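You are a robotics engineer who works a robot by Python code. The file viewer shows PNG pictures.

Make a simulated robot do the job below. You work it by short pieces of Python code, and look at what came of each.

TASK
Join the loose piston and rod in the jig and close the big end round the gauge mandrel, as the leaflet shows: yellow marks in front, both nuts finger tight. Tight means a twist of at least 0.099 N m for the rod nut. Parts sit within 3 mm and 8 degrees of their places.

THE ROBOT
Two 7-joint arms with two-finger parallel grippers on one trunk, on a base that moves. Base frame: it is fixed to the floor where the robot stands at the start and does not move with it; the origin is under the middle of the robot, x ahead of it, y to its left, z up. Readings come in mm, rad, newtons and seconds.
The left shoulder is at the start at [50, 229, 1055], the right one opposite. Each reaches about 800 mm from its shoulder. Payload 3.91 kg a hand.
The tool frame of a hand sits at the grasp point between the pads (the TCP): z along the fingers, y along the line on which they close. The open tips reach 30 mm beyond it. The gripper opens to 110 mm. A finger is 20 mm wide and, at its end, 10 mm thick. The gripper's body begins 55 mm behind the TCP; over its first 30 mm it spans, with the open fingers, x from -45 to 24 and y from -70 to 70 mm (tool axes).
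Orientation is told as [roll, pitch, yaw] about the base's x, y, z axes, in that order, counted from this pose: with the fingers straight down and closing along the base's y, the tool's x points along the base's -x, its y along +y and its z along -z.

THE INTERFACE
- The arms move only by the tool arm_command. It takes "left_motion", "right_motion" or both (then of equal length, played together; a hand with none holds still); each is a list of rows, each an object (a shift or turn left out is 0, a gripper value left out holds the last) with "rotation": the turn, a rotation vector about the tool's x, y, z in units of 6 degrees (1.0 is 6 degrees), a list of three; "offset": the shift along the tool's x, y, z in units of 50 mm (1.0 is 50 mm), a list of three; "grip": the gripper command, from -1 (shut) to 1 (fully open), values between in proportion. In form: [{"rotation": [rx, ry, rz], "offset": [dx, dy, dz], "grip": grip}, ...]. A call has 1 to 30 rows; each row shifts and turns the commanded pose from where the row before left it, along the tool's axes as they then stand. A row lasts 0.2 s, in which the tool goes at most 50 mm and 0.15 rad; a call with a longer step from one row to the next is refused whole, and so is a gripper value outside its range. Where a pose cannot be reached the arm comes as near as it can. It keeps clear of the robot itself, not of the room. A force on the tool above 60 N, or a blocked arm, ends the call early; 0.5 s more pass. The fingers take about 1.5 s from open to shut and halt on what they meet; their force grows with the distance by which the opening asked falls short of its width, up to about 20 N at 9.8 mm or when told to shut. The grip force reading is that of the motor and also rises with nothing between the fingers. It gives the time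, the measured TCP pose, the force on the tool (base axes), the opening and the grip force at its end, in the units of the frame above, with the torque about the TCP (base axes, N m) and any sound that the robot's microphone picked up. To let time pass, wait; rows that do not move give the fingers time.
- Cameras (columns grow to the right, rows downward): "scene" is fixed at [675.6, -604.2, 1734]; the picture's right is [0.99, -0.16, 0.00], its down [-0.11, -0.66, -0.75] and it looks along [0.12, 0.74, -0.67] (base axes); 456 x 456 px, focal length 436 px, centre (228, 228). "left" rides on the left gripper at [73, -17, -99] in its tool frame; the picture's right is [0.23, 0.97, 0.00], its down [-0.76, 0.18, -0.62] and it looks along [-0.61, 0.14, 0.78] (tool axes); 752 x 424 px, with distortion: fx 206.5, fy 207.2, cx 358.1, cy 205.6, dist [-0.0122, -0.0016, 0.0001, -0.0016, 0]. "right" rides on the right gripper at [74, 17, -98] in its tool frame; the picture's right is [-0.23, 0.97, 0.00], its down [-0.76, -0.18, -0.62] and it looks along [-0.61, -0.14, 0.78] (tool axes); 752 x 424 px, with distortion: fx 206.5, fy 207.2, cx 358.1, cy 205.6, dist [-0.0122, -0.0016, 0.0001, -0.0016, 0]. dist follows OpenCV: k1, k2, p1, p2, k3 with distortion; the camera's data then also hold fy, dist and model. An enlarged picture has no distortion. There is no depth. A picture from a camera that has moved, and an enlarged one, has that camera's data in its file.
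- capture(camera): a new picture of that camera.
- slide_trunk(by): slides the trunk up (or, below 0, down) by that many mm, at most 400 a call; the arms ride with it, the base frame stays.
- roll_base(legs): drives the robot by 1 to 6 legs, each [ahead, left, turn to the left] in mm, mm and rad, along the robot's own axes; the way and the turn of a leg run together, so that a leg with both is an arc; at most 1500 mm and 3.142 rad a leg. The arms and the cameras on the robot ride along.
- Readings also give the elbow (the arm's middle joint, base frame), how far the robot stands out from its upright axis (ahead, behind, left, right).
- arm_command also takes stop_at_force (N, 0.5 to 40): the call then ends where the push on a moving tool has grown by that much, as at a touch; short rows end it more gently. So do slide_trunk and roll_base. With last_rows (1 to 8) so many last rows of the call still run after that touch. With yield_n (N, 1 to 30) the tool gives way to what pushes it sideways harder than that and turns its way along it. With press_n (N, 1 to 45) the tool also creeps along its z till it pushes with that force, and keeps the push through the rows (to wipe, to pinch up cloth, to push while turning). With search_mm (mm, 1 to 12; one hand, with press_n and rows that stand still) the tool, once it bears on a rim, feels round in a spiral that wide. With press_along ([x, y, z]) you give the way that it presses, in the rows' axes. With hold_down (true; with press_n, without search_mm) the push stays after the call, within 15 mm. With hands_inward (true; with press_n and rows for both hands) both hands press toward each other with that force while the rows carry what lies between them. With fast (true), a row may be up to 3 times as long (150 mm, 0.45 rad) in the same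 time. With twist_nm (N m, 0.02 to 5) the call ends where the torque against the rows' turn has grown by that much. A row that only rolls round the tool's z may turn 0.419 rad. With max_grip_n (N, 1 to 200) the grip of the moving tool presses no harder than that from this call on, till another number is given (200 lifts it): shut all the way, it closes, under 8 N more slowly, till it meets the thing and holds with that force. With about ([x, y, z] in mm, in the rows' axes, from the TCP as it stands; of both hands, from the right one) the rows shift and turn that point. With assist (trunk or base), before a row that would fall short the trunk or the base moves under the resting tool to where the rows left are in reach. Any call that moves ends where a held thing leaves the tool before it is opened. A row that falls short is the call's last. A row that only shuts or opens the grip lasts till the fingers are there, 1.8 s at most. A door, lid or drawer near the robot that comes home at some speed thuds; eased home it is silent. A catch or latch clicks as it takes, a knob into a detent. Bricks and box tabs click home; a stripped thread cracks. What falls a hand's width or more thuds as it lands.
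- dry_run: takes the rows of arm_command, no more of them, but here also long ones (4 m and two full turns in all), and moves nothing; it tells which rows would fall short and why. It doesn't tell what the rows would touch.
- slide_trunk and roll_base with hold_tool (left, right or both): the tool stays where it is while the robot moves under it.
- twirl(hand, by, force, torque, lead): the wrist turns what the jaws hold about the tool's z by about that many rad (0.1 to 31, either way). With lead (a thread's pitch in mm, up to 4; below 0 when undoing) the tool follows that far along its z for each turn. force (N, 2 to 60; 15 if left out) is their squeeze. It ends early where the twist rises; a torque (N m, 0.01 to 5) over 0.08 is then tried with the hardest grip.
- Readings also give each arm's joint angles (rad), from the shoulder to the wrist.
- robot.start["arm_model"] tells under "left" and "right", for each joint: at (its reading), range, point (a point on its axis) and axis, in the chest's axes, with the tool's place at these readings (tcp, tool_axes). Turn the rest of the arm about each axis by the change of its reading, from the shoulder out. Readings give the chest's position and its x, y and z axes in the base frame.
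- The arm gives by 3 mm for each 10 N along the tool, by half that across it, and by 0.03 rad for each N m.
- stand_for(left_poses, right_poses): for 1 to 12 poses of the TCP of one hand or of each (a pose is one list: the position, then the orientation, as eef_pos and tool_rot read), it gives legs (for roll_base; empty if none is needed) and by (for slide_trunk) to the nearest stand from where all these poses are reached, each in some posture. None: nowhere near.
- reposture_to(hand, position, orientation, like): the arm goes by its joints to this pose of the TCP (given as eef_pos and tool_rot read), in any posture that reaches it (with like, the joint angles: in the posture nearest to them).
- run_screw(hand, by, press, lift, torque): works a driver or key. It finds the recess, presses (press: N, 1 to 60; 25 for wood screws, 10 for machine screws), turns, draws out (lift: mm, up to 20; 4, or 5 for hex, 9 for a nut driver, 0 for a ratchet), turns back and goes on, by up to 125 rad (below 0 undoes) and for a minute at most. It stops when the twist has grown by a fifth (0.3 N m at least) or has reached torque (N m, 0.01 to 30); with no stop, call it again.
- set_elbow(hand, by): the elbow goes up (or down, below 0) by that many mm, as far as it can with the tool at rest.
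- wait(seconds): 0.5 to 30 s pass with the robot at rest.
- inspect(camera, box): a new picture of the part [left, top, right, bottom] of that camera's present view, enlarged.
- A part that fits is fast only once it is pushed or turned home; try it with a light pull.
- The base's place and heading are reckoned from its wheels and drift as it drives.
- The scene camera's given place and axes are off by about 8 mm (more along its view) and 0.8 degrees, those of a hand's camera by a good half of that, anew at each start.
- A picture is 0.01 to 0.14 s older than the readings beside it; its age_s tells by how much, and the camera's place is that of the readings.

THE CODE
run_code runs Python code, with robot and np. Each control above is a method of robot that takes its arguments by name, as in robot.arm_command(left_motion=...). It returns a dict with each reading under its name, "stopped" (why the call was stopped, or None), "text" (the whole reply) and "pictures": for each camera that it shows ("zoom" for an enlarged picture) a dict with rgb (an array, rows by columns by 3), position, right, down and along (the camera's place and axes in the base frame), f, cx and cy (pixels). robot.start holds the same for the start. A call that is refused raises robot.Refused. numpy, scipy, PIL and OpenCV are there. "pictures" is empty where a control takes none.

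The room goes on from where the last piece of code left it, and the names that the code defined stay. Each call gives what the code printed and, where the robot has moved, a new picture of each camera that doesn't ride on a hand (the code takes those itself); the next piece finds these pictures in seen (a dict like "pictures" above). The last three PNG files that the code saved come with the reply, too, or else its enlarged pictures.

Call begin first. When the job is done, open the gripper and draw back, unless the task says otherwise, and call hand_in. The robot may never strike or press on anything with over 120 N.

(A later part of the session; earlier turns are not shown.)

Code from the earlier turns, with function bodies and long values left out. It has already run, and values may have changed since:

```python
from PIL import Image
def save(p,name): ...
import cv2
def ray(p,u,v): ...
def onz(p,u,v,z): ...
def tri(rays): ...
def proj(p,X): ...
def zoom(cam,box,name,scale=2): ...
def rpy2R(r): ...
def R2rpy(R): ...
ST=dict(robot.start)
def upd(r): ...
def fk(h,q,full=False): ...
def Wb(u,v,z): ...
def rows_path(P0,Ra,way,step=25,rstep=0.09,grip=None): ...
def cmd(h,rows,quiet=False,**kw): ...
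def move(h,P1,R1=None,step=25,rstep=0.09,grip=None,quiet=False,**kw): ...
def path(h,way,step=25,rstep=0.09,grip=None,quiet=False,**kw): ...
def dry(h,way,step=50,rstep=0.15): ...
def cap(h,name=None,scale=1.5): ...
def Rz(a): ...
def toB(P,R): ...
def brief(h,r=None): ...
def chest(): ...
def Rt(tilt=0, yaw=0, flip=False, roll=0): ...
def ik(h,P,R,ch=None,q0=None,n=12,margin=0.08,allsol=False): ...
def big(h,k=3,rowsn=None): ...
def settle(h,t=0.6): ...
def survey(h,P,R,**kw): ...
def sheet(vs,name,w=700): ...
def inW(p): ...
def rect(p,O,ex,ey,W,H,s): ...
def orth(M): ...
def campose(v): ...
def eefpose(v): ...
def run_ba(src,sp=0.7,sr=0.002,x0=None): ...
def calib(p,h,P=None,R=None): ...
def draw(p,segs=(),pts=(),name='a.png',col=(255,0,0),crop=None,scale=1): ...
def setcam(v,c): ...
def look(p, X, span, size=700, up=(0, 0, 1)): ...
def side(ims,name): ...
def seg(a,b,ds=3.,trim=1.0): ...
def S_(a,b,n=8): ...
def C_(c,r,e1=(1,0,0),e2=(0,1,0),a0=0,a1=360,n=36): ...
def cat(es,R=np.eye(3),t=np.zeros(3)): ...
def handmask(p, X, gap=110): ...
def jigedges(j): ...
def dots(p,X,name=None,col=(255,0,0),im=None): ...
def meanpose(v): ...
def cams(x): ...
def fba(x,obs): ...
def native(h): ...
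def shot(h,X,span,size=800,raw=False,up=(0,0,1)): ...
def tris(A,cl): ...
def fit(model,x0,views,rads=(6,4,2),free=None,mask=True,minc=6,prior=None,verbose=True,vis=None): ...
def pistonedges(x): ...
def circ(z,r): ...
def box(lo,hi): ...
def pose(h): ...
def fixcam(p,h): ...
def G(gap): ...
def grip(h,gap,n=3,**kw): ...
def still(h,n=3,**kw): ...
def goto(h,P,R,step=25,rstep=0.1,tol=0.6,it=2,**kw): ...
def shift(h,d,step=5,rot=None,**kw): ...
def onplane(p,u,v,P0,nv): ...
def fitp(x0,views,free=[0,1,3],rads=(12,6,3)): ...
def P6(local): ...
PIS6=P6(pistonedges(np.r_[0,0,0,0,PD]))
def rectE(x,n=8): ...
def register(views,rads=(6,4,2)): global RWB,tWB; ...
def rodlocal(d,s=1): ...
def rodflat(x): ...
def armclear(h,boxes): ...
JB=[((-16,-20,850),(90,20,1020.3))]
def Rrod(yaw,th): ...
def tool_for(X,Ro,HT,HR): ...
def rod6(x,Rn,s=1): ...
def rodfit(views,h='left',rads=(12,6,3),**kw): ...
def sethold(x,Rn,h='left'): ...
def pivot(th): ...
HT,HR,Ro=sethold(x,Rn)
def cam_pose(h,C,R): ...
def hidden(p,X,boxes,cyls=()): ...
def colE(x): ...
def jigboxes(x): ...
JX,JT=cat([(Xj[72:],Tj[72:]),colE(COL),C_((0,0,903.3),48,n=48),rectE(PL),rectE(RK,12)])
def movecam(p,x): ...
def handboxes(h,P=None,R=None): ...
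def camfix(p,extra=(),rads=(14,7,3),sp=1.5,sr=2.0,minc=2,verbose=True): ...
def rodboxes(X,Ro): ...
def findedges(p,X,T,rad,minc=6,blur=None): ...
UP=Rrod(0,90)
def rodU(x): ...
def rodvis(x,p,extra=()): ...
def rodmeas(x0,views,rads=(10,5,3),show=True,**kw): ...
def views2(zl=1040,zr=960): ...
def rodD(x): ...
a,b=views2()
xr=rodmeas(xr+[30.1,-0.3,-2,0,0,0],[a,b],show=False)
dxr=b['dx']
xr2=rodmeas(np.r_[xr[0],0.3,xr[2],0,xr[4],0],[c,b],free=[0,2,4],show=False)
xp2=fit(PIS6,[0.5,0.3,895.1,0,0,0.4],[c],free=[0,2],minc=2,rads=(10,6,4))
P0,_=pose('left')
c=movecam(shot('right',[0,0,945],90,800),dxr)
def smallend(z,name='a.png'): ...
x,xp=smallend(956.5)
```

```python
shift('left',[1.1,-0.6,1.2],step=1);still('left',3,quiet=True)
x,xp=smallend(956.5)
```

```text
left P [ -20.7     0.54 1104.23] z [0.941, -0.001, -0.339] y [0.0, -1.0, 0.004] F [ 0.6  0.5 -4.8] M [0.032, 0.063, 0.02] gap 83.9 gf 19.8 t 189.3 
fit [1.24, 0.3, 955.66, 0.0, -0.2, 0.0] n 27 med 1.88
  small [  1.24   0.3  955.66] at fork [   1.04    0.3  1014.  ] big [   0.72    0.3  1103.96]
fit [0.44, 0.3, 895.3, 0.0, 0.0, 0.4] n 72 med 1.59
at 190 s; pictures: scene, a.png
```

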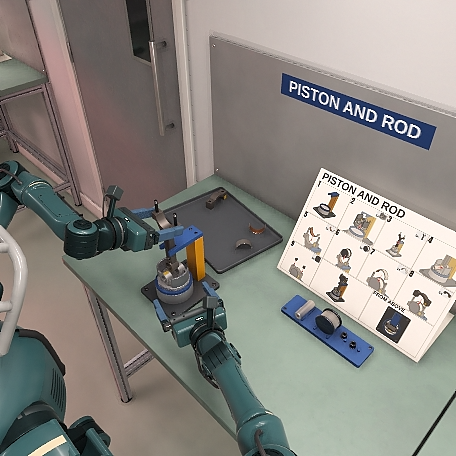

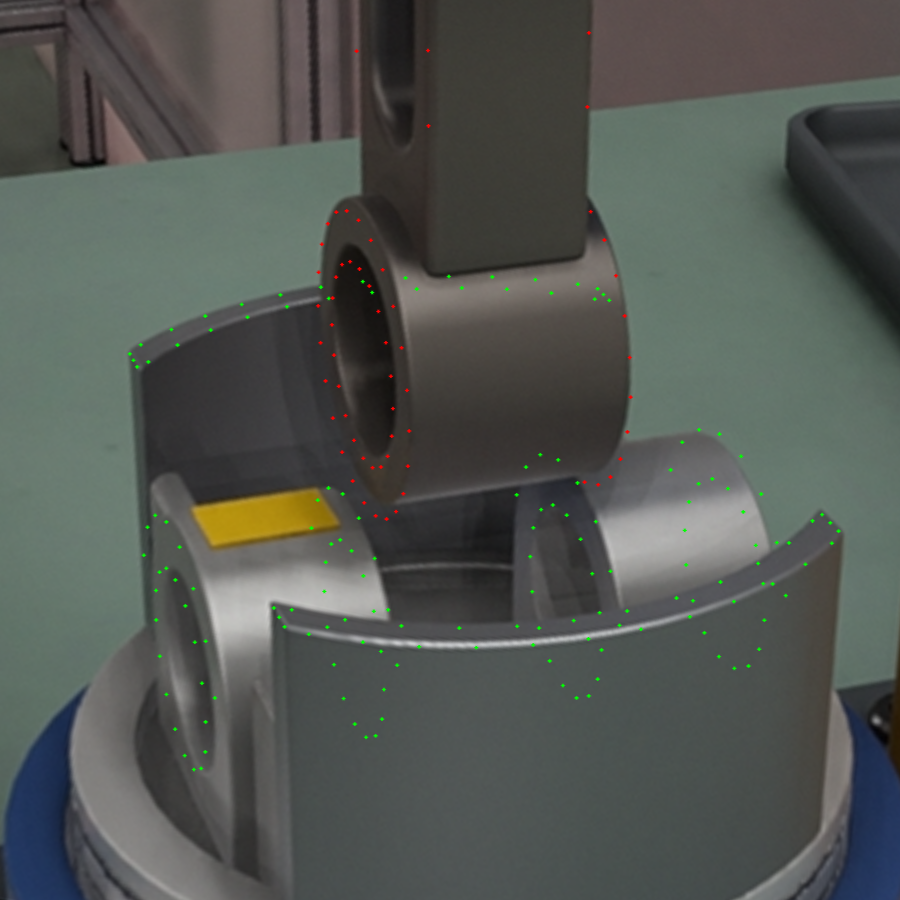

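```python
P0,_=pose('left')
shift('left',[0,0,-10],step=0.7,stop_at_force=3);still('left',3);print(pose('left')[0]-P0)
x,xp=smallend(957.2+(pose('left')[0]-P0)[2])
```

```text
left P [ -20.22    1.35 1103.45] z [0.941, -0.0, -0.339] y [0.002, -1.0, 0.006] F [-0.1 -0.2 -2.8] M [-0.048, 0.07, -0.05] gap 83.9 gf 20.1 t 191.8 STOP:stopped in row 6 (left hand): the force on the tool changed by as much as was asked; the commanded pose now lies on the row's line, as far along as the tool got
   | stopped in row 6 (left hand): the force on the tool changed by as much as was asked; the commanded pose now lies on the row's line, as far along as the tool got
left P [ -20.19    1.39 1103.43] z [0.941, -0.0, -0.339] y [0.002, -1.0, 0.006] F [-0.5 -0.5 -4.1] M [-0.039, 0.101, -0.05] gap 83.9 gf 19.8 t 192.4 
[ 0.57  0.84 -1.48]
fit [0.31, 0.3, 955.87, 0.0, -0.2, 0.0] n 19 med 1.31
  small [  0.31   0.3  955.87] at fork [   0.11    0.3  1014.  ] big [  -0.21    0.3  1104.17]
fit [0.4, 0.3, 895.31, 0.0, 0.0, 0.4] n 68 med 1.37
at 192 s; pictures: scene, a.png
```

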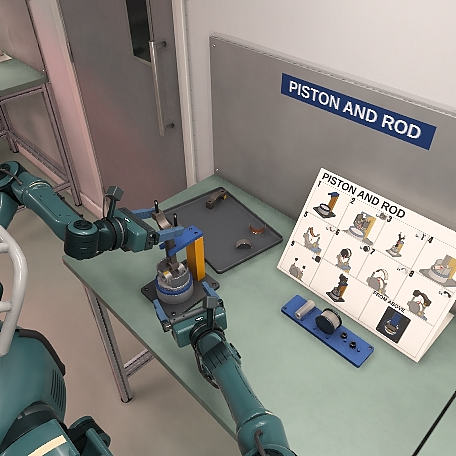

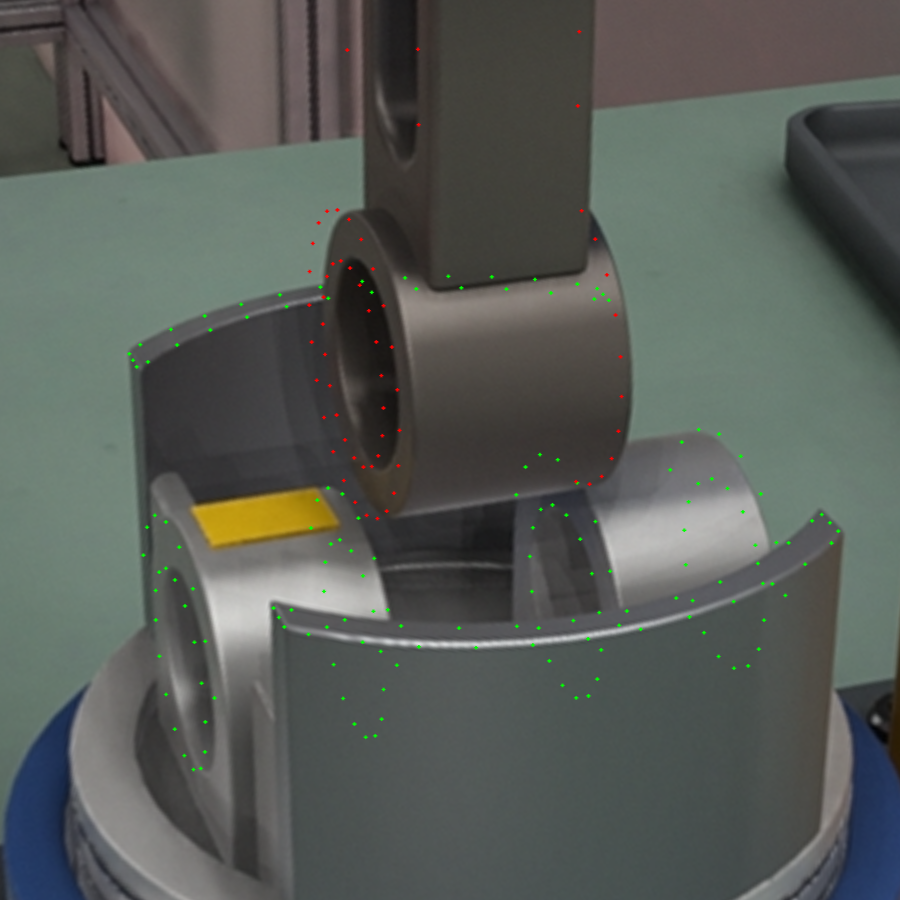

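```python
def escore(p,X,T,rad=3):
    ok,uv,nn=findedges(p,X,T,rad,1.5);d=np.linalg.norm(uv-proj(p,X),axis=1)
    return float(np.sum(ok*np.exp(-0.5*(d/2)**2)))
def smallend(z,name='a.png'):
    c=movecam(shot('right',[0,0,945],90,900),dxr)
    x0=np.r_[0,0.3,z,0,-0.2,0];m=rodvis(x0,c);best=[]
    for du in np.arange(-2.4,2.5,0.4):
        for dz in np.arange(-2,2.1,0.5):
            X,T=rodU(x0+[du,0,dz,0,0,0]);best.append((escore(c,X[m],T[m]),du,dz))
    s,du,dz=max(best)
    x=fit(rodU,x0+[du,0,dz,0,0,0],[c],free=[0,2],rads=(5,4),minc=1.2,mask=False,vis=rodvis)
    if name: dots(c,rodU(x)[0][rodvis(x,c)],name)
    return x
x=smallend(956)
for i in range(4):
    e=0.45-x[0]
    if abs(e)<0.25: break
    shift('left',[np.clip(e,-1,1),0,0.15],step=1,quiet=True);still('left',3,quiet=True);x=smallend(x[2])
brief('left')
```

```text
fit [1.78, 0.3, 955.59, 0.0, -0.2, 0.0] n 54 med 1.33
fit [1.84, 0.3, 955.31, 0.0, -0.2, 0.0] n 54 med 1.19
fit [0.77, 0.3, 955.14, 0.0, -0.2, 0.0] n 55 med 1.02
fit [0.75, 0.3, 955.23, 0.0, -0.2, 0.0] n 55 med 1.3
fit [-0.06, 0.3, 955.15, 0.0, -0.2, 0.0] n 54 med 0.99
left P [ -22.59   -0.27 1103.17] z [0.941, -0.002, -0.338] y [0.0, -1.0, 0.006] F [ 0.2  0.1 -3.6] M [-0.012, 0.07, 0.0] gap 83.9 gf 19.8 t 197.1
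at 197 s; pictures: scene, a.png
```

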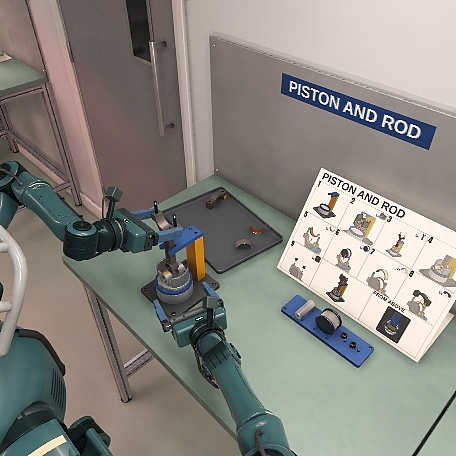

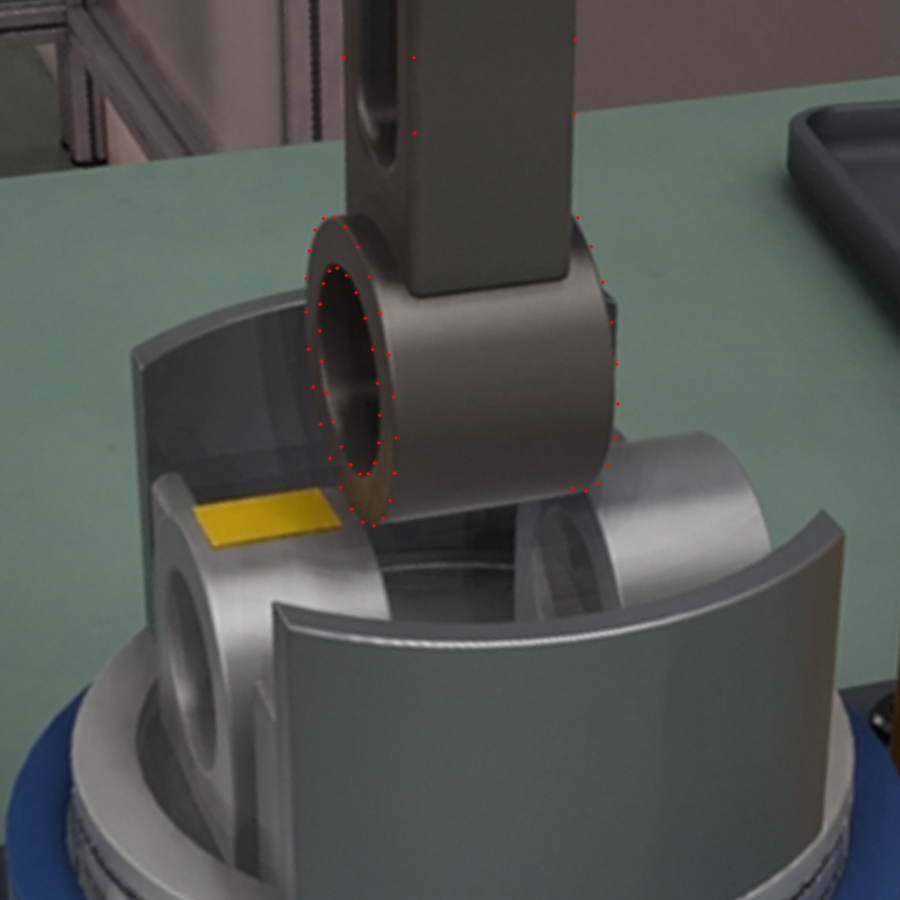

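```python
P0,R=pose('left')
rows=rows_path(P0,R,[(P0+[0.9,0.3,-1.5],R),(P0+[1.1,0.3,-8],R)],step=0.4)
cmd('left',rows,stop_at_force=4);still('left',3);print(pose('left')[0]-P0)
x=smallend(955.5+(pose('left')[0]-P0)[2])
```

```text
left P [ -21.45    0.55 1103.11] z [0.941, -0.002, -0.338] y [0.001, -1.0, 0.009] F [-0.2 -0.6 -2.9] M [-0.123, 0.086, -0.04] gap 83.9 gf 20.3 t 199.1 STOP:stopped in row 8 (left hand): the force on the tool changed by as much as was asked; the commanded pose now lies on the row's line, as far along as the tool got
   | stopped in row 8 (left hand): the force on the tool changed by as much as was asked; the commanded pose now lies on the row's line, as far along as the tool got
left P [ -21.08    0.75 1103.21] z [0.941, -0.001, -0.338] y [0.002, -1.0, 0.008] F [-0.8  0.4 -2.9] M [-0.078, 0.115, -0.02] gap 83.9 gf 20.2 t 199.8 
[1.52 1.03 0.05]
fit [-0.13, 0.3, 955.18, 0.0, -0.2, 0.0] n 52 med 0.98
at 200 s; pictures: scene, a.png
```

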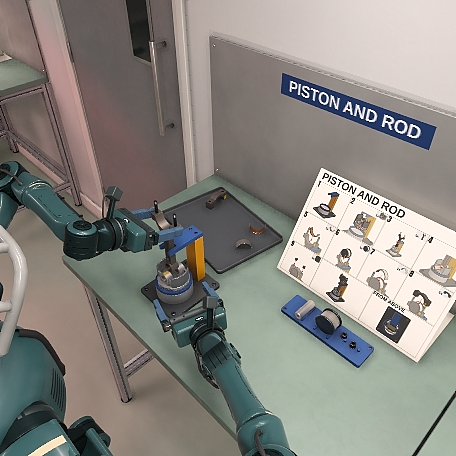

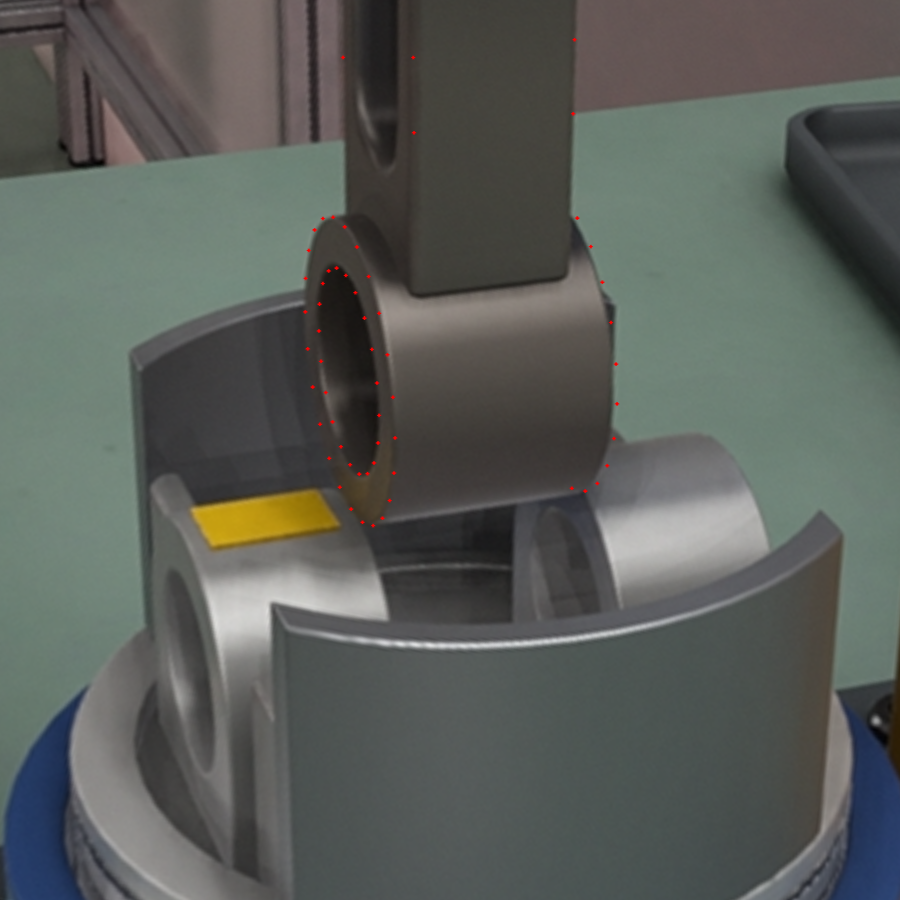

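```python
shift('left',[0,-0.5,2.5],step=1);still('left',3)
Ro_=Rt(82,90,True);Po=cam_pose('right',[0.4,-205,1045],Ro_);print(Po)
goto('right',Po,Ro_,step=15,rstep=0.08,it=1)
P,R=pose('left');rb=rodboxes(P+R@HT,R@HR)
b=camfix(shot('right',[20,0,950],220,1100),rb);dxr=b['dx']
c=movecam(shot('right',[0,0,945],70,1000),dxr)
x=np.r_[0,0.3,957.5,0,-0.2,0]
dots(c,rodU(x)[0][rodvis(x,c)],'a.png',im=dots(c,PIS6([0.4,0.3,895.3,0,0,0.4])[0],None,(0,255,0)));print(c['position'])
```

```text
left P [ -21.56   -0.04 1105.51] z [0.941, -0.001, -0.34] y [0.001, -1.0, 0.005] F [ 0.2 -0.  -4.1] M [0.035, 0.085, 0.01] gap 83.9 gf 20.1 t 200.6 
left P [ -21.43   -0.02 1105.66] z [0.941, -0.0, -0.339] y [0.002, -1.0, 0.005] F [-0.  -0.9 -4.1] M [-0.006, 0.114, 0.01] gap 83.9 gf 19.8 t 201.3 
[ -16.12 -107.81  956.12]
right P [ -15.35 -107.56  956.07] z [0.001, 0.99, -0.141] y [1.0, -0.001, 0.001] F [-0.2 -0.3 -0.1] M [0.022, -0.003, 0.0] gap 108.0 gf 0.0 t 204.2 
camfix right [-1.15, 0.65, -0.11, -0.06, -0.67, -0.02] at jig [-1.12, 0.65, -0.12] n 108 med mm 0.13
[   0.18 -204.37 1044.5 ]
at 204 s; pictures: scene, a.png
```

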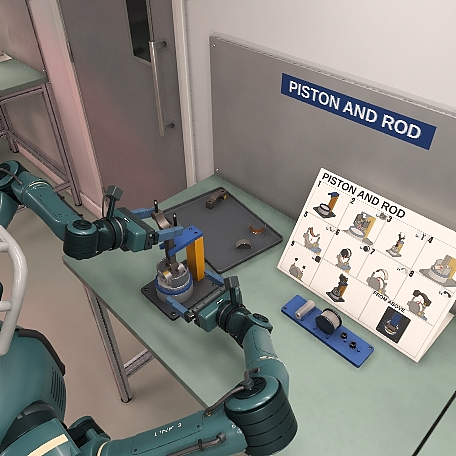

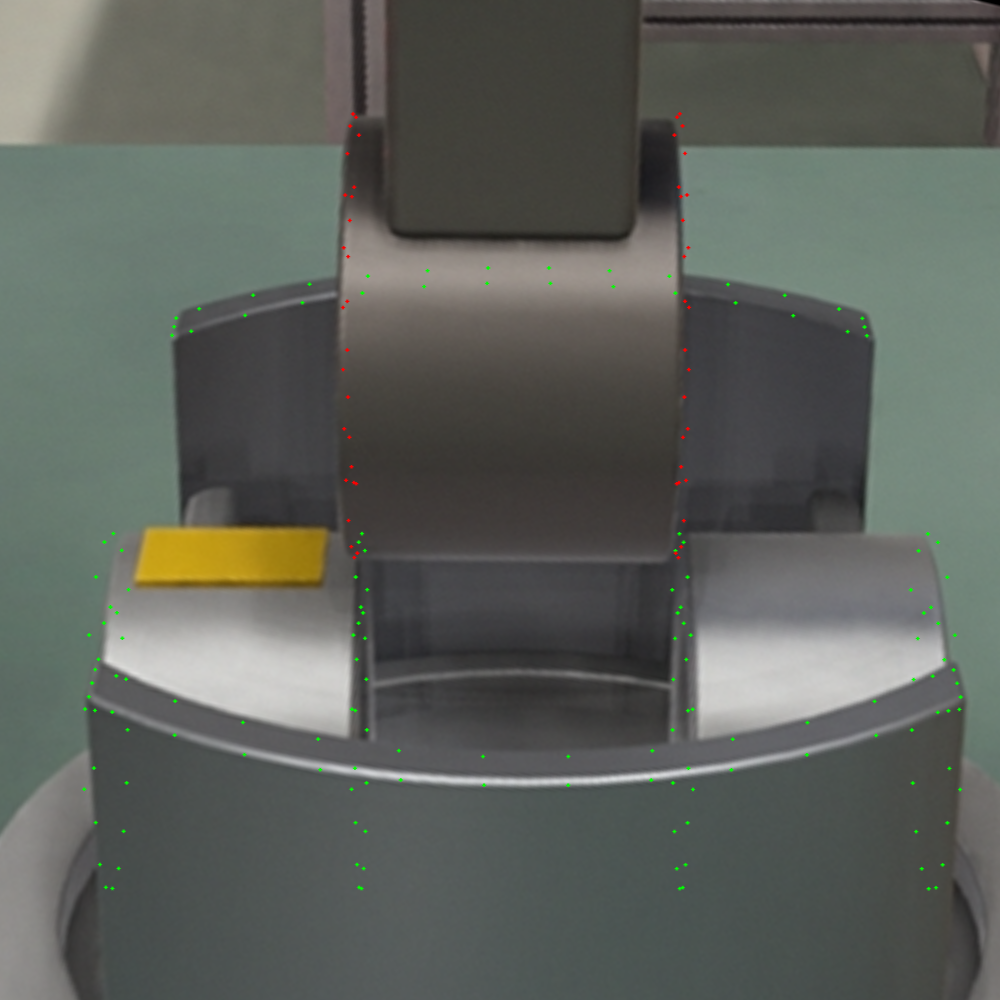

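```python
def gapoff(name=None):
    c=movecam(shot('right',[0,0,945],70,1000),dxr);im=cv2.GaussianBlur(c['rgb'].astype(float),(0,0),1.5)
    def edge(prof,a,b,sg):
        g=np.gradient(prof)*sg;k=a+np.argmax(g[a:b]);return k
    gr=(im[...,1]-im[...,0])[235:262].mean(0);l=edge(gr,290,400,-1);r=edge(gr,640,750,1)
    br=im.sum(-1)[650:700].mean(0);L=edge(br,320,385,-1);Rr=edge(br,665,730,1)
    off=((l+r)-(L+Rr))/2/14.6;print('rod',l,r,'gap',L,Rr,'off',round(off,2))
    if name: Image.fromarray(c['rgb']).save(name)
    return off
off=gapoff()
for i in range(6):
    if abs(off)<0.22: break
    shift('left',[np.clip(-off*0.8,-0.7,0.7),0,0],step=1,quiet=True);still('left',3,quiet=True);off=gapoff()
P0,_=pose('left')
if abs(off)<0.3:
    shift('left',[0,0,-8],step=0.7,stop_at_force=3);still('left',3,quiet=True);print(pose('left')[0]-P0);gapoff('a.png')
```

```text
rod 338 681 gap 351 697 off -0.99
rod 356 699 gap 351 697 off 0.24
rod 342 685 gap 351 697 off -0.72
rod 342 685 gap 351 698 off -0.75
rod 359 703 gap 351 697 off 0.48
rod 359 703 gap 351 697 off 0.48
rod 346 690 gap 351 698 off -0.45
at 211 s; pictures: scene, 432_zoom.png, 435_zoom.png, 438_zoom.png
```

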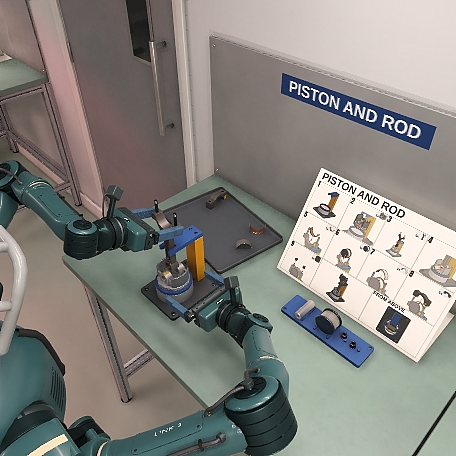

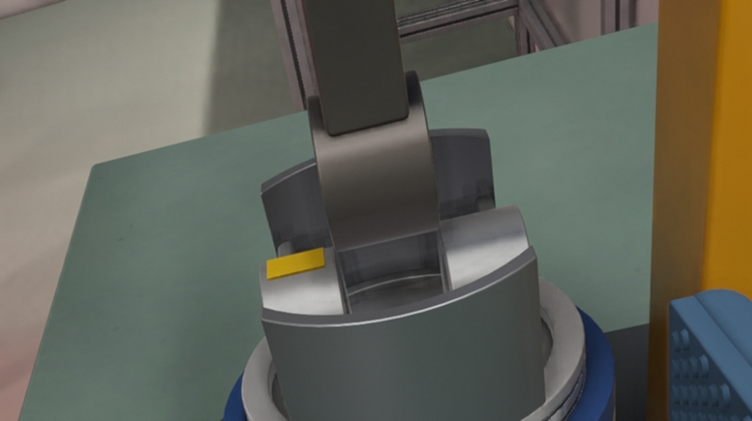

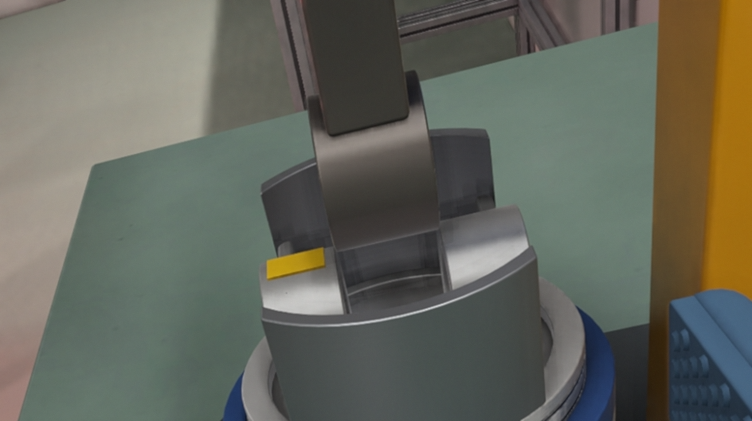

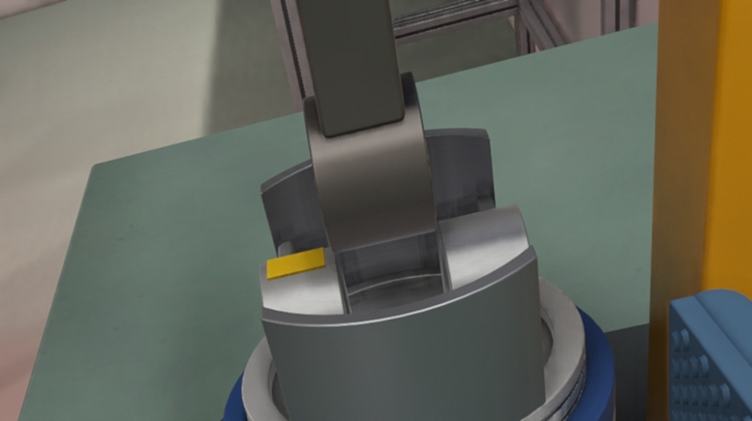

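```python
du=0.25
for k in range(5):
    shift('left',[du,0,-7],step=0.5,stop_at_force=3,quiet=True);still('left',2,quiet=True)
    z=pose('left')[0][2];off=gapoff('a.png');print('z',z)
    if z<1101: print('in');break
    shift('left',[0,0,2.2],step=1,quiet=True);du=float(np.clip(-off*0.7,-0.6,0.6))
brief('left')
```

```text
rod 371 703 gap 351 698 off 0.86
z 1099.575215553321
in
left P [ -19.08    0.16 1099.58] z [0.94, -0.001, -0.341] y [0.001, -1.0, 0.006] F [-0.5  0.3 -4.3] M [0.002, 0.108, 0.01] gap 83.9 gf 20.0 t 214.6
at 215 s; pictures: scene, a.png
```

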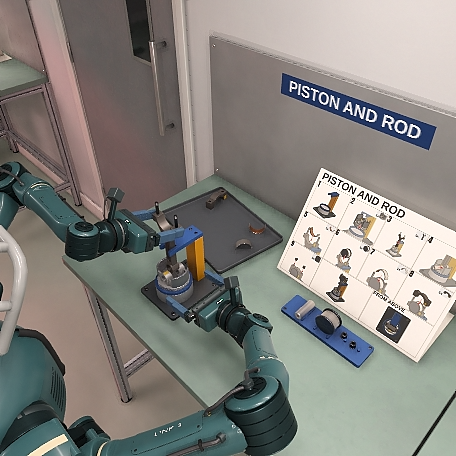

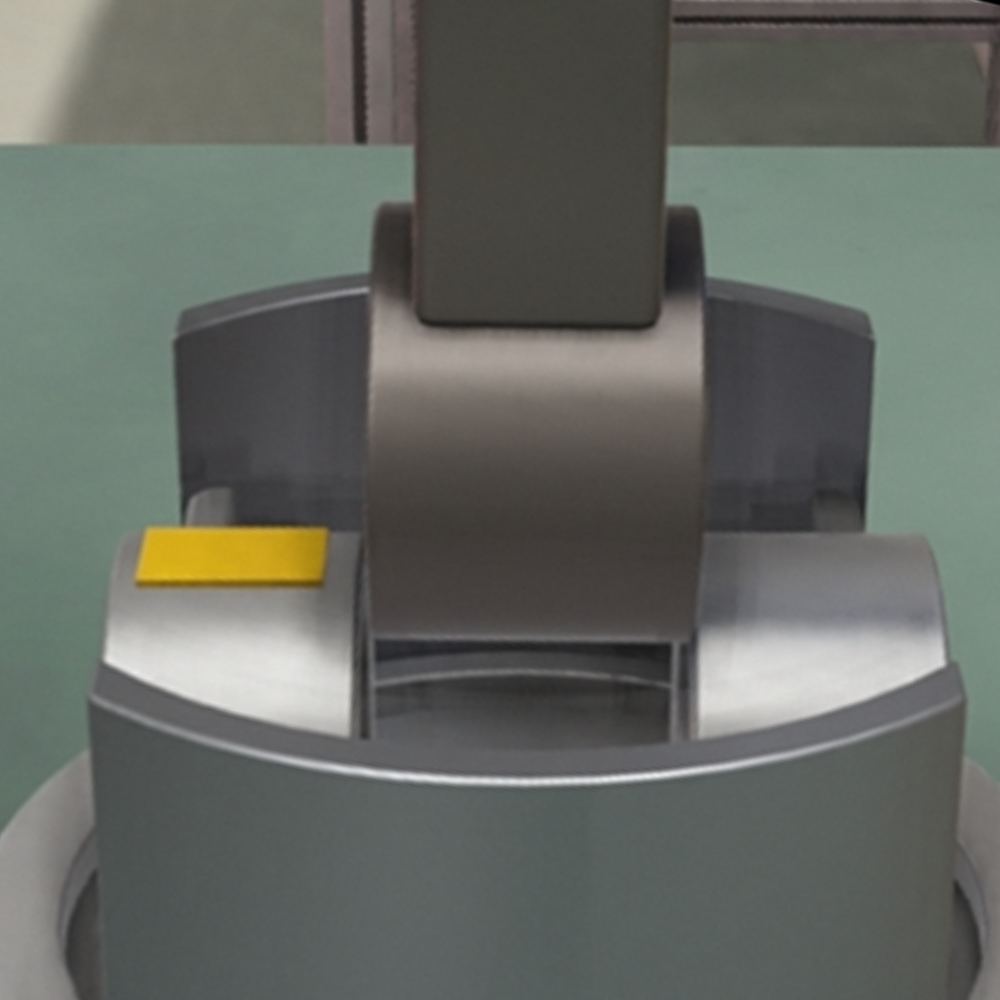

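```python
shift('left',[-0.7,0,-22],step=1.5,stop_at_force=3.5);still('left',3)
a=camfix(shot('left',[0,0,1020],240,1000),rodboxes(*(lambda P,R:(P+R@HT,R@HR))(*pose('left'))))
b=movecam(shot('right',[10,0,960],200,1000),dxr)
xr=rodmeas([0.5,0.3,pose('left')[0][2]-147.9,0,0,0],[a,b])
```

```text
left P [ -19.97   -0.51 1081.34] z [0.941, 0.003, -0.339] y [0.003, -1.0, 0.001] F [ 0.3  1.6 -5.5] M [0.158, 0.121, 0.03] gap 83.9 gf 20.1 t 217.8 STOP:stopped in row 14 (left hand): the force on the tool changed by as much as was asked; the commanded pose now lies on the row's line, as far along as the tool got
   | stopped in row 14 (left hand): the force on the tool changed by as much as was asked; the commanded pose now lies on the row's line, as far along as the tool got
left P [ -19.97   -0.51 1081.49] z [0.941, 0.003, -0.339] y [0.004, -1.0, 0.001] F [-0.2  2.5 -5.3] M [0.186, 0.126, 0.02] gap 83.9 gf 19.6 t 218.5 
camfix left [0.2, 0.18, 0.14, -2.95, 0.37, -0.09] at jig [0.13, -0.38, 0.17] n 57 med mm 0.14
fit [0.61, 0.75, 933.68, 0.42, 0.62, 0.41] n 111 med 0.72
  small [  0.61   0.75 933.68] at fork [   1.48    0.16 1013.99] big [   2.22   -0.34 1081.96]
at 219 s; pictures: scene, a.png
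```

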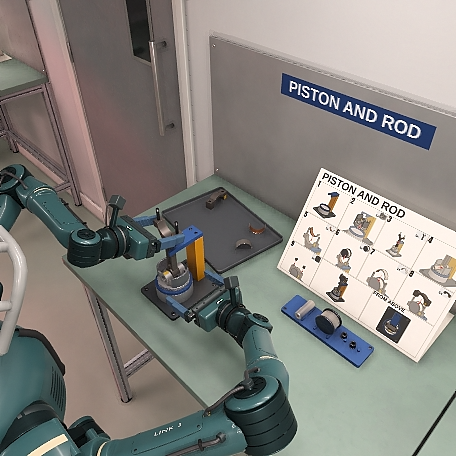

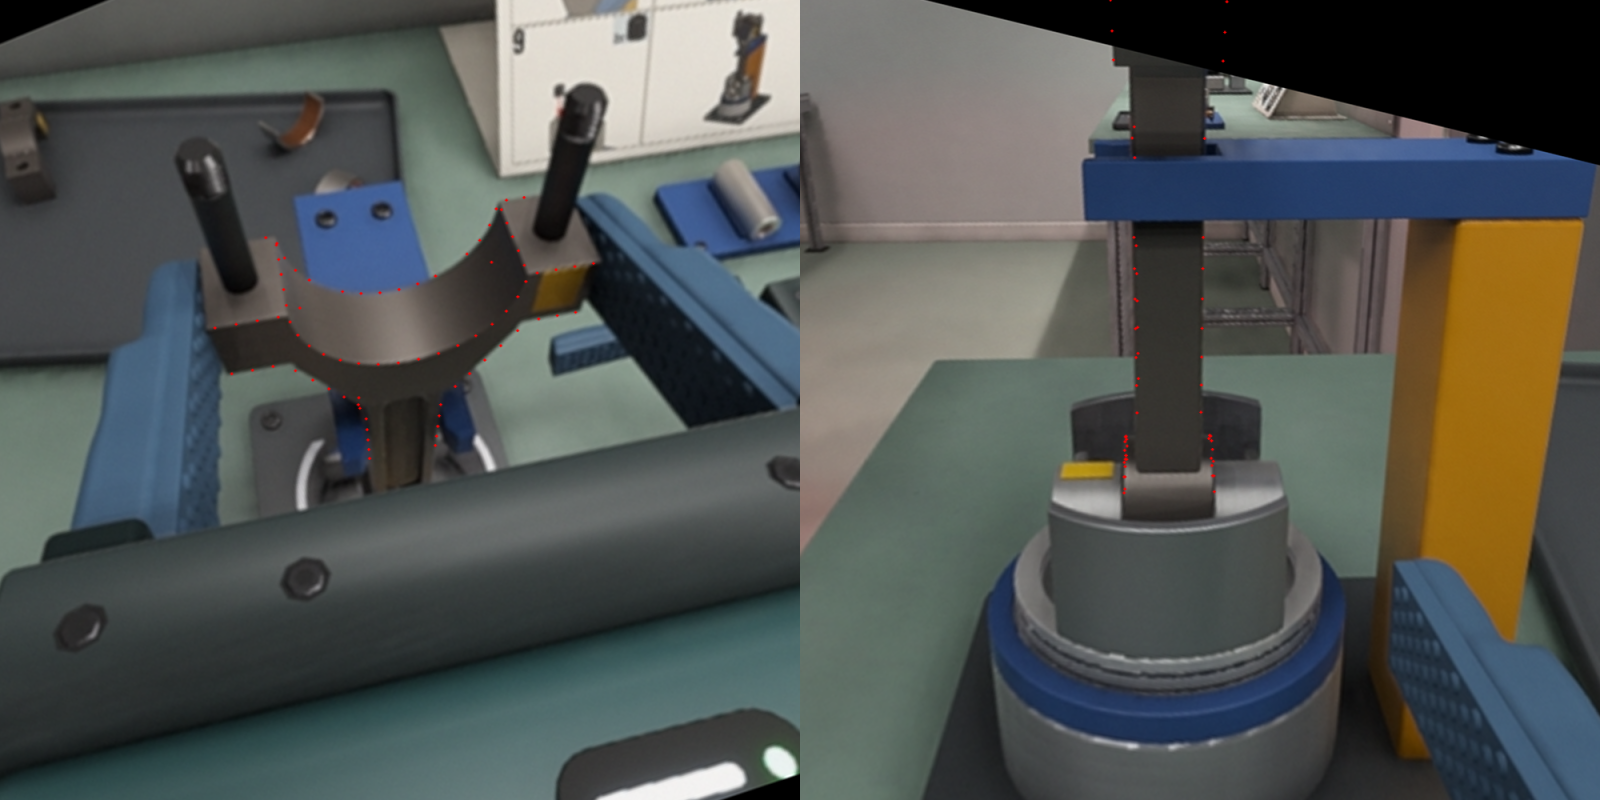

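```python
shift('left',[-1.2,1.0,0],step=1,quiet=True);still('left',3)
shift('left',[0,0,-13],step=0.7,stop_at_force=5);still('left',3)
a=camfix(shot('left',[0,0,1020],240,1000),rodboxes(*(lambda P,R:(P+R@HT,R@HR))(*pose('left'))))
b=movecam(shot('right',[10,0,960],200,1000),dxr)
xr=rodmeas([0.5,0.3,pose('left')[0][2]-147.9,0,0,0],[a,b])
```

```text
left P [ -20.22    0.37 1081.51] z [0.94, 0.0, -0.34] y [0.002, -1.0, 0.005] F [ 0.4 -0.1 -4.2] M [0.007, 0.08, 0.01] gap 83.9 gf 20.0 t 219.8 
left P [ -21.44    0.42 1071.77] z [0.942, 0.001, -0.336] y [0.002, -1.0, 0.004] F [ 0.4  0.8 -2.4] M [0.03, -0.009, 0.01] gap 83.9 gf 20.0 t 224.4 STOP:stopped in row 19 (left hand): the force on the tool changed by as much as was asked; the commanded pose now lies on the row's line, as far along as the tool got
   | stopped in row 19 (left hand): the force on the tool changed by as much as was asked; the commanded pose now lies on the row's line, as far along as the tool got
left P [ -21.48    0.34 1071.93] z [0.942, -0.0, -0.337] y [0.001, -1.0, 0.005] F [ 0.6  1.2 -3.2] M [0.006, 0.044, 0.01] gap 83.9 gf 20.2 t 225.1 
camfix left [-0.58, 0.08, 0.31, -0.87, -0.75, 0.68] at jig [-0.44, -0.01, 0.39] n 60 med mm 0.13
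fit [0.74, 1.27, 923.81, 0.35, -0.22, 0.43] n 92 med 0.56
  small [  0.74   1.27 923.81] at fork [   0.4     0.71 1014.  ] big [   0.18    0.36 1072.1 ]
at 225 s; pictures: scene, a.png
```

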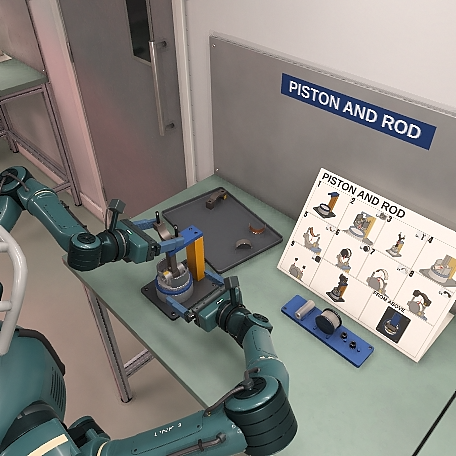

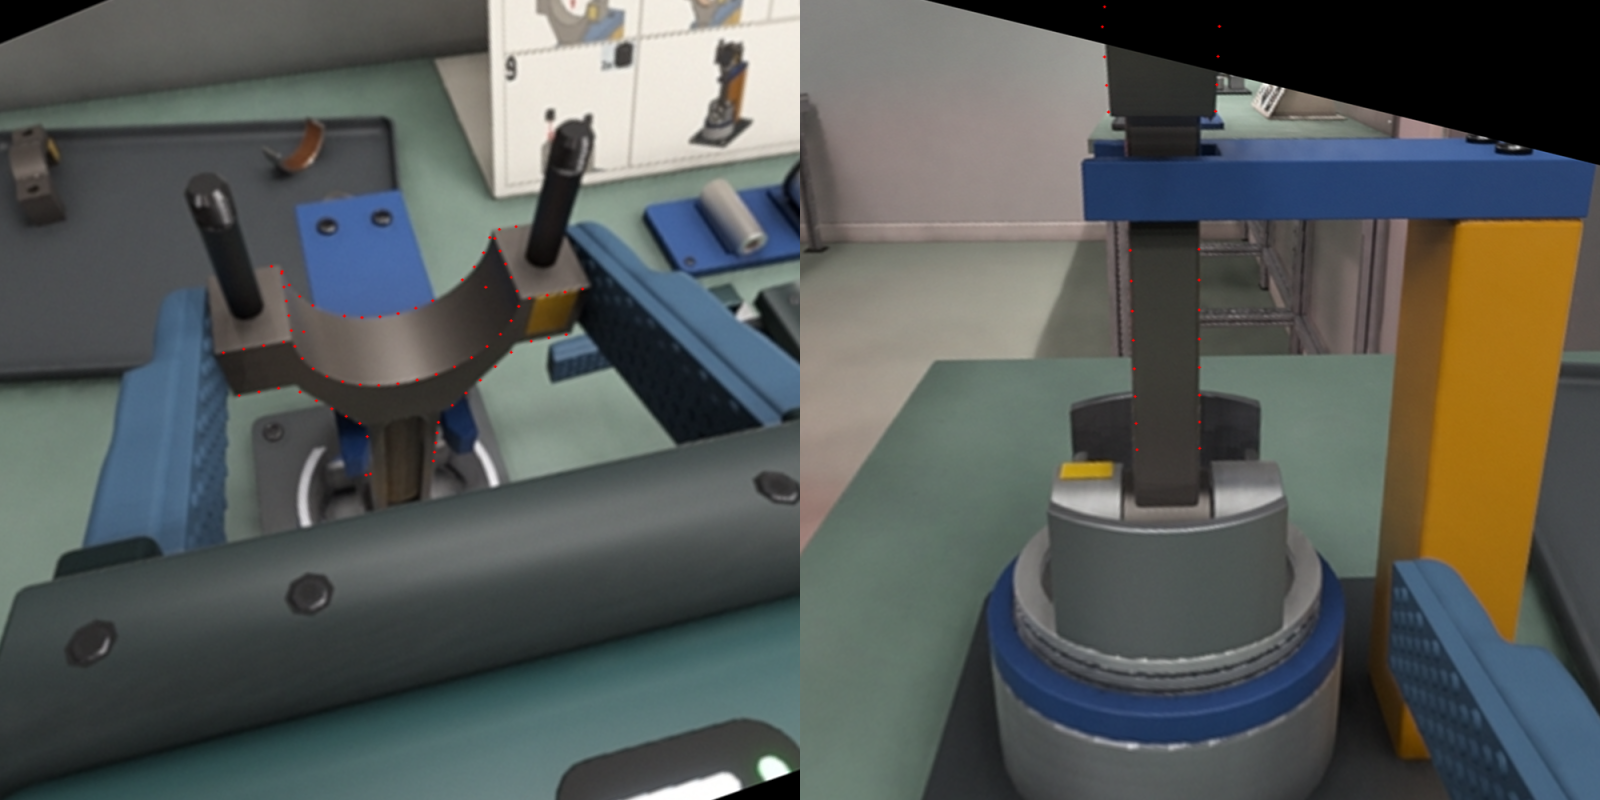

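```python
grip('left',90);grip('left',104,quiet=True)
P,R=pose('left')
move('left',P+[-60,0,12],None,step=10)
Rv=Rt(55,0);  # later: camera below
Rl=Rt(85,-5,True);Pl=cam_pose('left',[-215,0,1005],Rl);print(Pl)
dry('left',[(Pl,Rl)])
move('right',pose('right')[0]+[0,-70,30],None,step=20)
```

```text
left P [ -21.43    0.34 1071.56] z [0.941, 0.001, -0.338] y [0.003, -1.0, 0.004] F [ 0.5 -0.6 -0.4] M [-0.039, -0.021, 0.0] gap 89.8 gf 0.1 t 226.3 
left P [ -83.13   -0.11 1083.44] z [0.942, -0.002, -0.337] y [-0.0, -1.0, 0.005] F [-0.5  0.3  0.8] M [0.002, -0.014, -0.02] gap 103.8 gf 0.0 t 229.3 
[-124.26  -27.47  921.13]
left hand would fall short: row 2, 3 (row 2: joint 4 at its end (1 is at the shoulder); short by 19.0 mm and 0.035 rad; another posture of the arm reaches the last pose; with assist the robot looks for a place from which the rows are in reach)
right P [ -16.6  -178.34  986.15] z [-0.001, 0.99, -0.14] y [1.0, 0.001, 0.0] F [ 0.5 -0.6 -0.1] M [-0.042, -0.007, 0.0] gap 108.0 gf 0.1 t 230.5
at 231 s; pictures: scene
```

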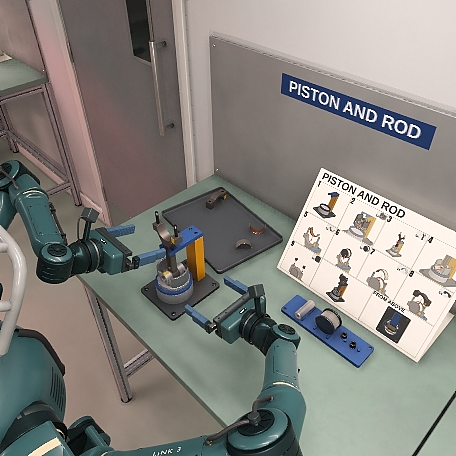

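```python
Rl=Rt(80,-25,True);Pl=cam_pose('left',[-160,0,1000],Rl);print(Pl)
r=dry('left',[(Pl+[-25,0,60],Rl),(Pl,Rl)])
if 'every row' in r['text']:
    path('left',[(Pl+[-25,0,60],Rl),(Pl,Rl)],step=15,grip=G(60));settle('left',1)
    a=camfix(shot('left',[0,0,950],220,1000),rodboxes(xr[:3],UP))
    c=movecam(shot('left',[-20,0,935],80,1000),a['dx'])
    side([dots(a,JX[a['used']])[::2,::2],c['rgb'][::2,::2]],'a.png');Image.fromarray(c['rgb']).save('b.png')
```

```text
[-91.07 -53.61 908.36]
left hand would fall short: row 2, 3, 4 (row 2: joint 4 at its end (1 is at the shoulder); short by 16.0 mm and 0.052 rad; another posture of the arm reaches the last pose; with assist the robot looks for a place from which the rows are in reach)
at 231 s; pictures: scene
```

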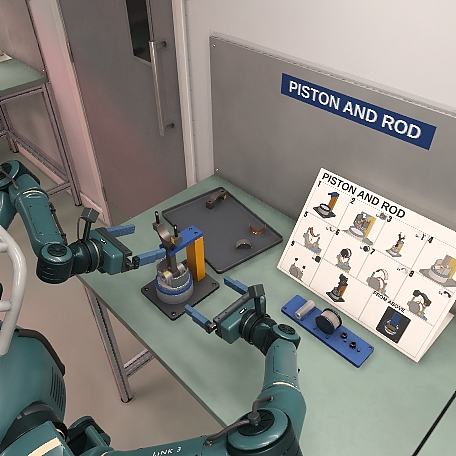

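```python
Rl=Rt(80,-80,True);Pl=cam_pose('left',[-70,250,1015],Rl);print(Pl)
P,R=pose('left')
wl=[([-85,110,1060],Rt(70,-35,True)),(Pl+[0,0,40],Rl),(Pl,Rl)]
r=dry('left',wl)
Rv=Rt(80,25,True);Pv=cam_pose('right',[-170,0,1000],Rv);print(Pv)
wr=[([-90,-150,980],Rt(80,55,True)),(Pv+[-10,-20,30],Rv),(Pv,Rv)]
r2=dry('right',wr)
```

```text
[-74.38 162.79 923.36]
left hand would fall short: row 2, 3, 4, 5, 6, 7, 8, 9, 10, 11, 12 (row 2: joint 4 at its end (1 is at the shoulder); short by 11.0 mm and 0.052 rad; another posture of the arm reaches the last pose; with assist the robot looks for a place from which the rows are in reach)
[-91.76  54.71 907.78]
right hand would fall short: row 7, 8, 9, 10 (row 7: joint 5 at its end (1 is at the shoulder); short by 20.0 mm and 0.052 rad; another posture of the arm reaches the last pose; with assist the robot looks for a place from which the rows are in reach)
at 231 s; pictures: scene
```

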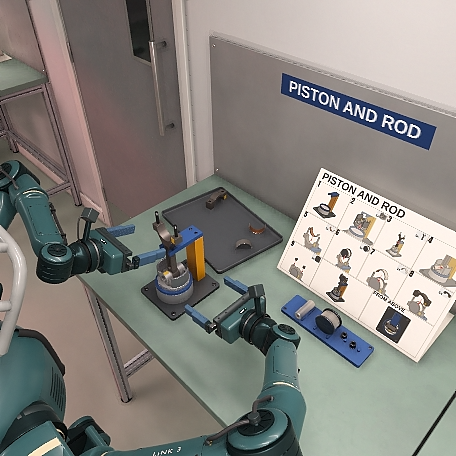

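```python
wl=[([-75,0,1160],Rt(65,0,True)),([-65,130,1160],Rt(65,-50,True)),([-70,175,1060],Rt(75,-80,True)),(Pl,Rl)]
r=dry('left',wl)
Rv=Rt(70,20,True);Pv=cam_pose('right',[-175,0,1020],Rv);print(Pv)
wr=[([-90,-150,980],Rt(70,50,True)),(Pv+[-10,-40,20],Rv),(Pv,Rv)]
r2=dry('right',wr)
```

```text
every row is in reach
[-108.68   41.72  912.85]
right hand would fall short: row 7, 8, 9, 10 (row 7: joint 5 at its end (1 is at the shoulder); short by 16.0 mm and 0.052 rad; another posture of the arm reaches the last pose; with assist the robot looks for a place from which the rows are in reach)
at 231 s; pictures: scene
```

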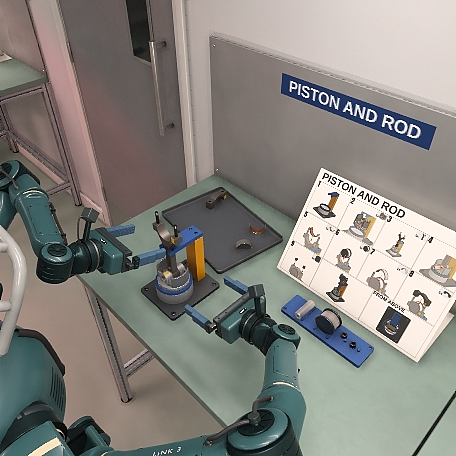

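```python
path('left',wl,step=25,rstep=0.1);settle('left');armclear('left',JB)
print(ST['right_joint angles'])
for P_,R_ in [(Pv,Rv),([160,-286,880],Rt(45,0,True)),([-75,0,945],Rt(45,0,True)),([0,-250,1030],Rt(45,20,True))]:
    print(ik('right',P_,R_,q0=[2,0.6,-2,2,-1.8,1,1.3],n=3))
b=camfix(shot('left',[10,0,950],220,1000),rodboxes(xr[:3],UP));dots(b,JX[b['used']],'a.png')
```

```text
left P [-73.76 163.85 923.49] z [0.169, -0.971, -0.171] y [-0.985, -0.172, 0.0] F [-0.2 -0.7  0.6] M [-0.011, -0.016, -0.02] gap 103.8 gf 0.0 t 236.1 
left clear(upper,fore,wrist) [400, 293, 203] elbow [-383.1   444.47 1022.12] wrist [-105.37  349.51  957.35] q [0.965, 1.379, -1.21, 1.777, -0.23, 0.981, -1.705]
[2.061, 0.721, -2.452, 1.651, -2.532, -0.937, 1.005]
(0, np.float64(1.5608125381333993), array([ 1.78, -0.13, -1.98,  2.04, -2.74,  1.59,  2.09]))
(0, np.float64(0.7005288856844767), array([ 1.82,  0.58, -2.11,  1.46, -2.1 ,  0.76,  1.24]))
(0, np.float64(1.0751535580824227), array([ 2.06, -0.07, -1.89,  1.86, -1.94,  1.38,  2.01]))
(0, np.float64(0.5386153278889176), array([ 2.19,  0.93, -1.94,  2.08, -1.79,  0.97,  0.93]))
camfix left [-0.8, 0.25, 0.3, 0.49, 1.99, 0.6] at jig [-0.68, 0.3, 0.04] n 74 med mm 0.1
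at 237 s; pictures: scene, a.png
```

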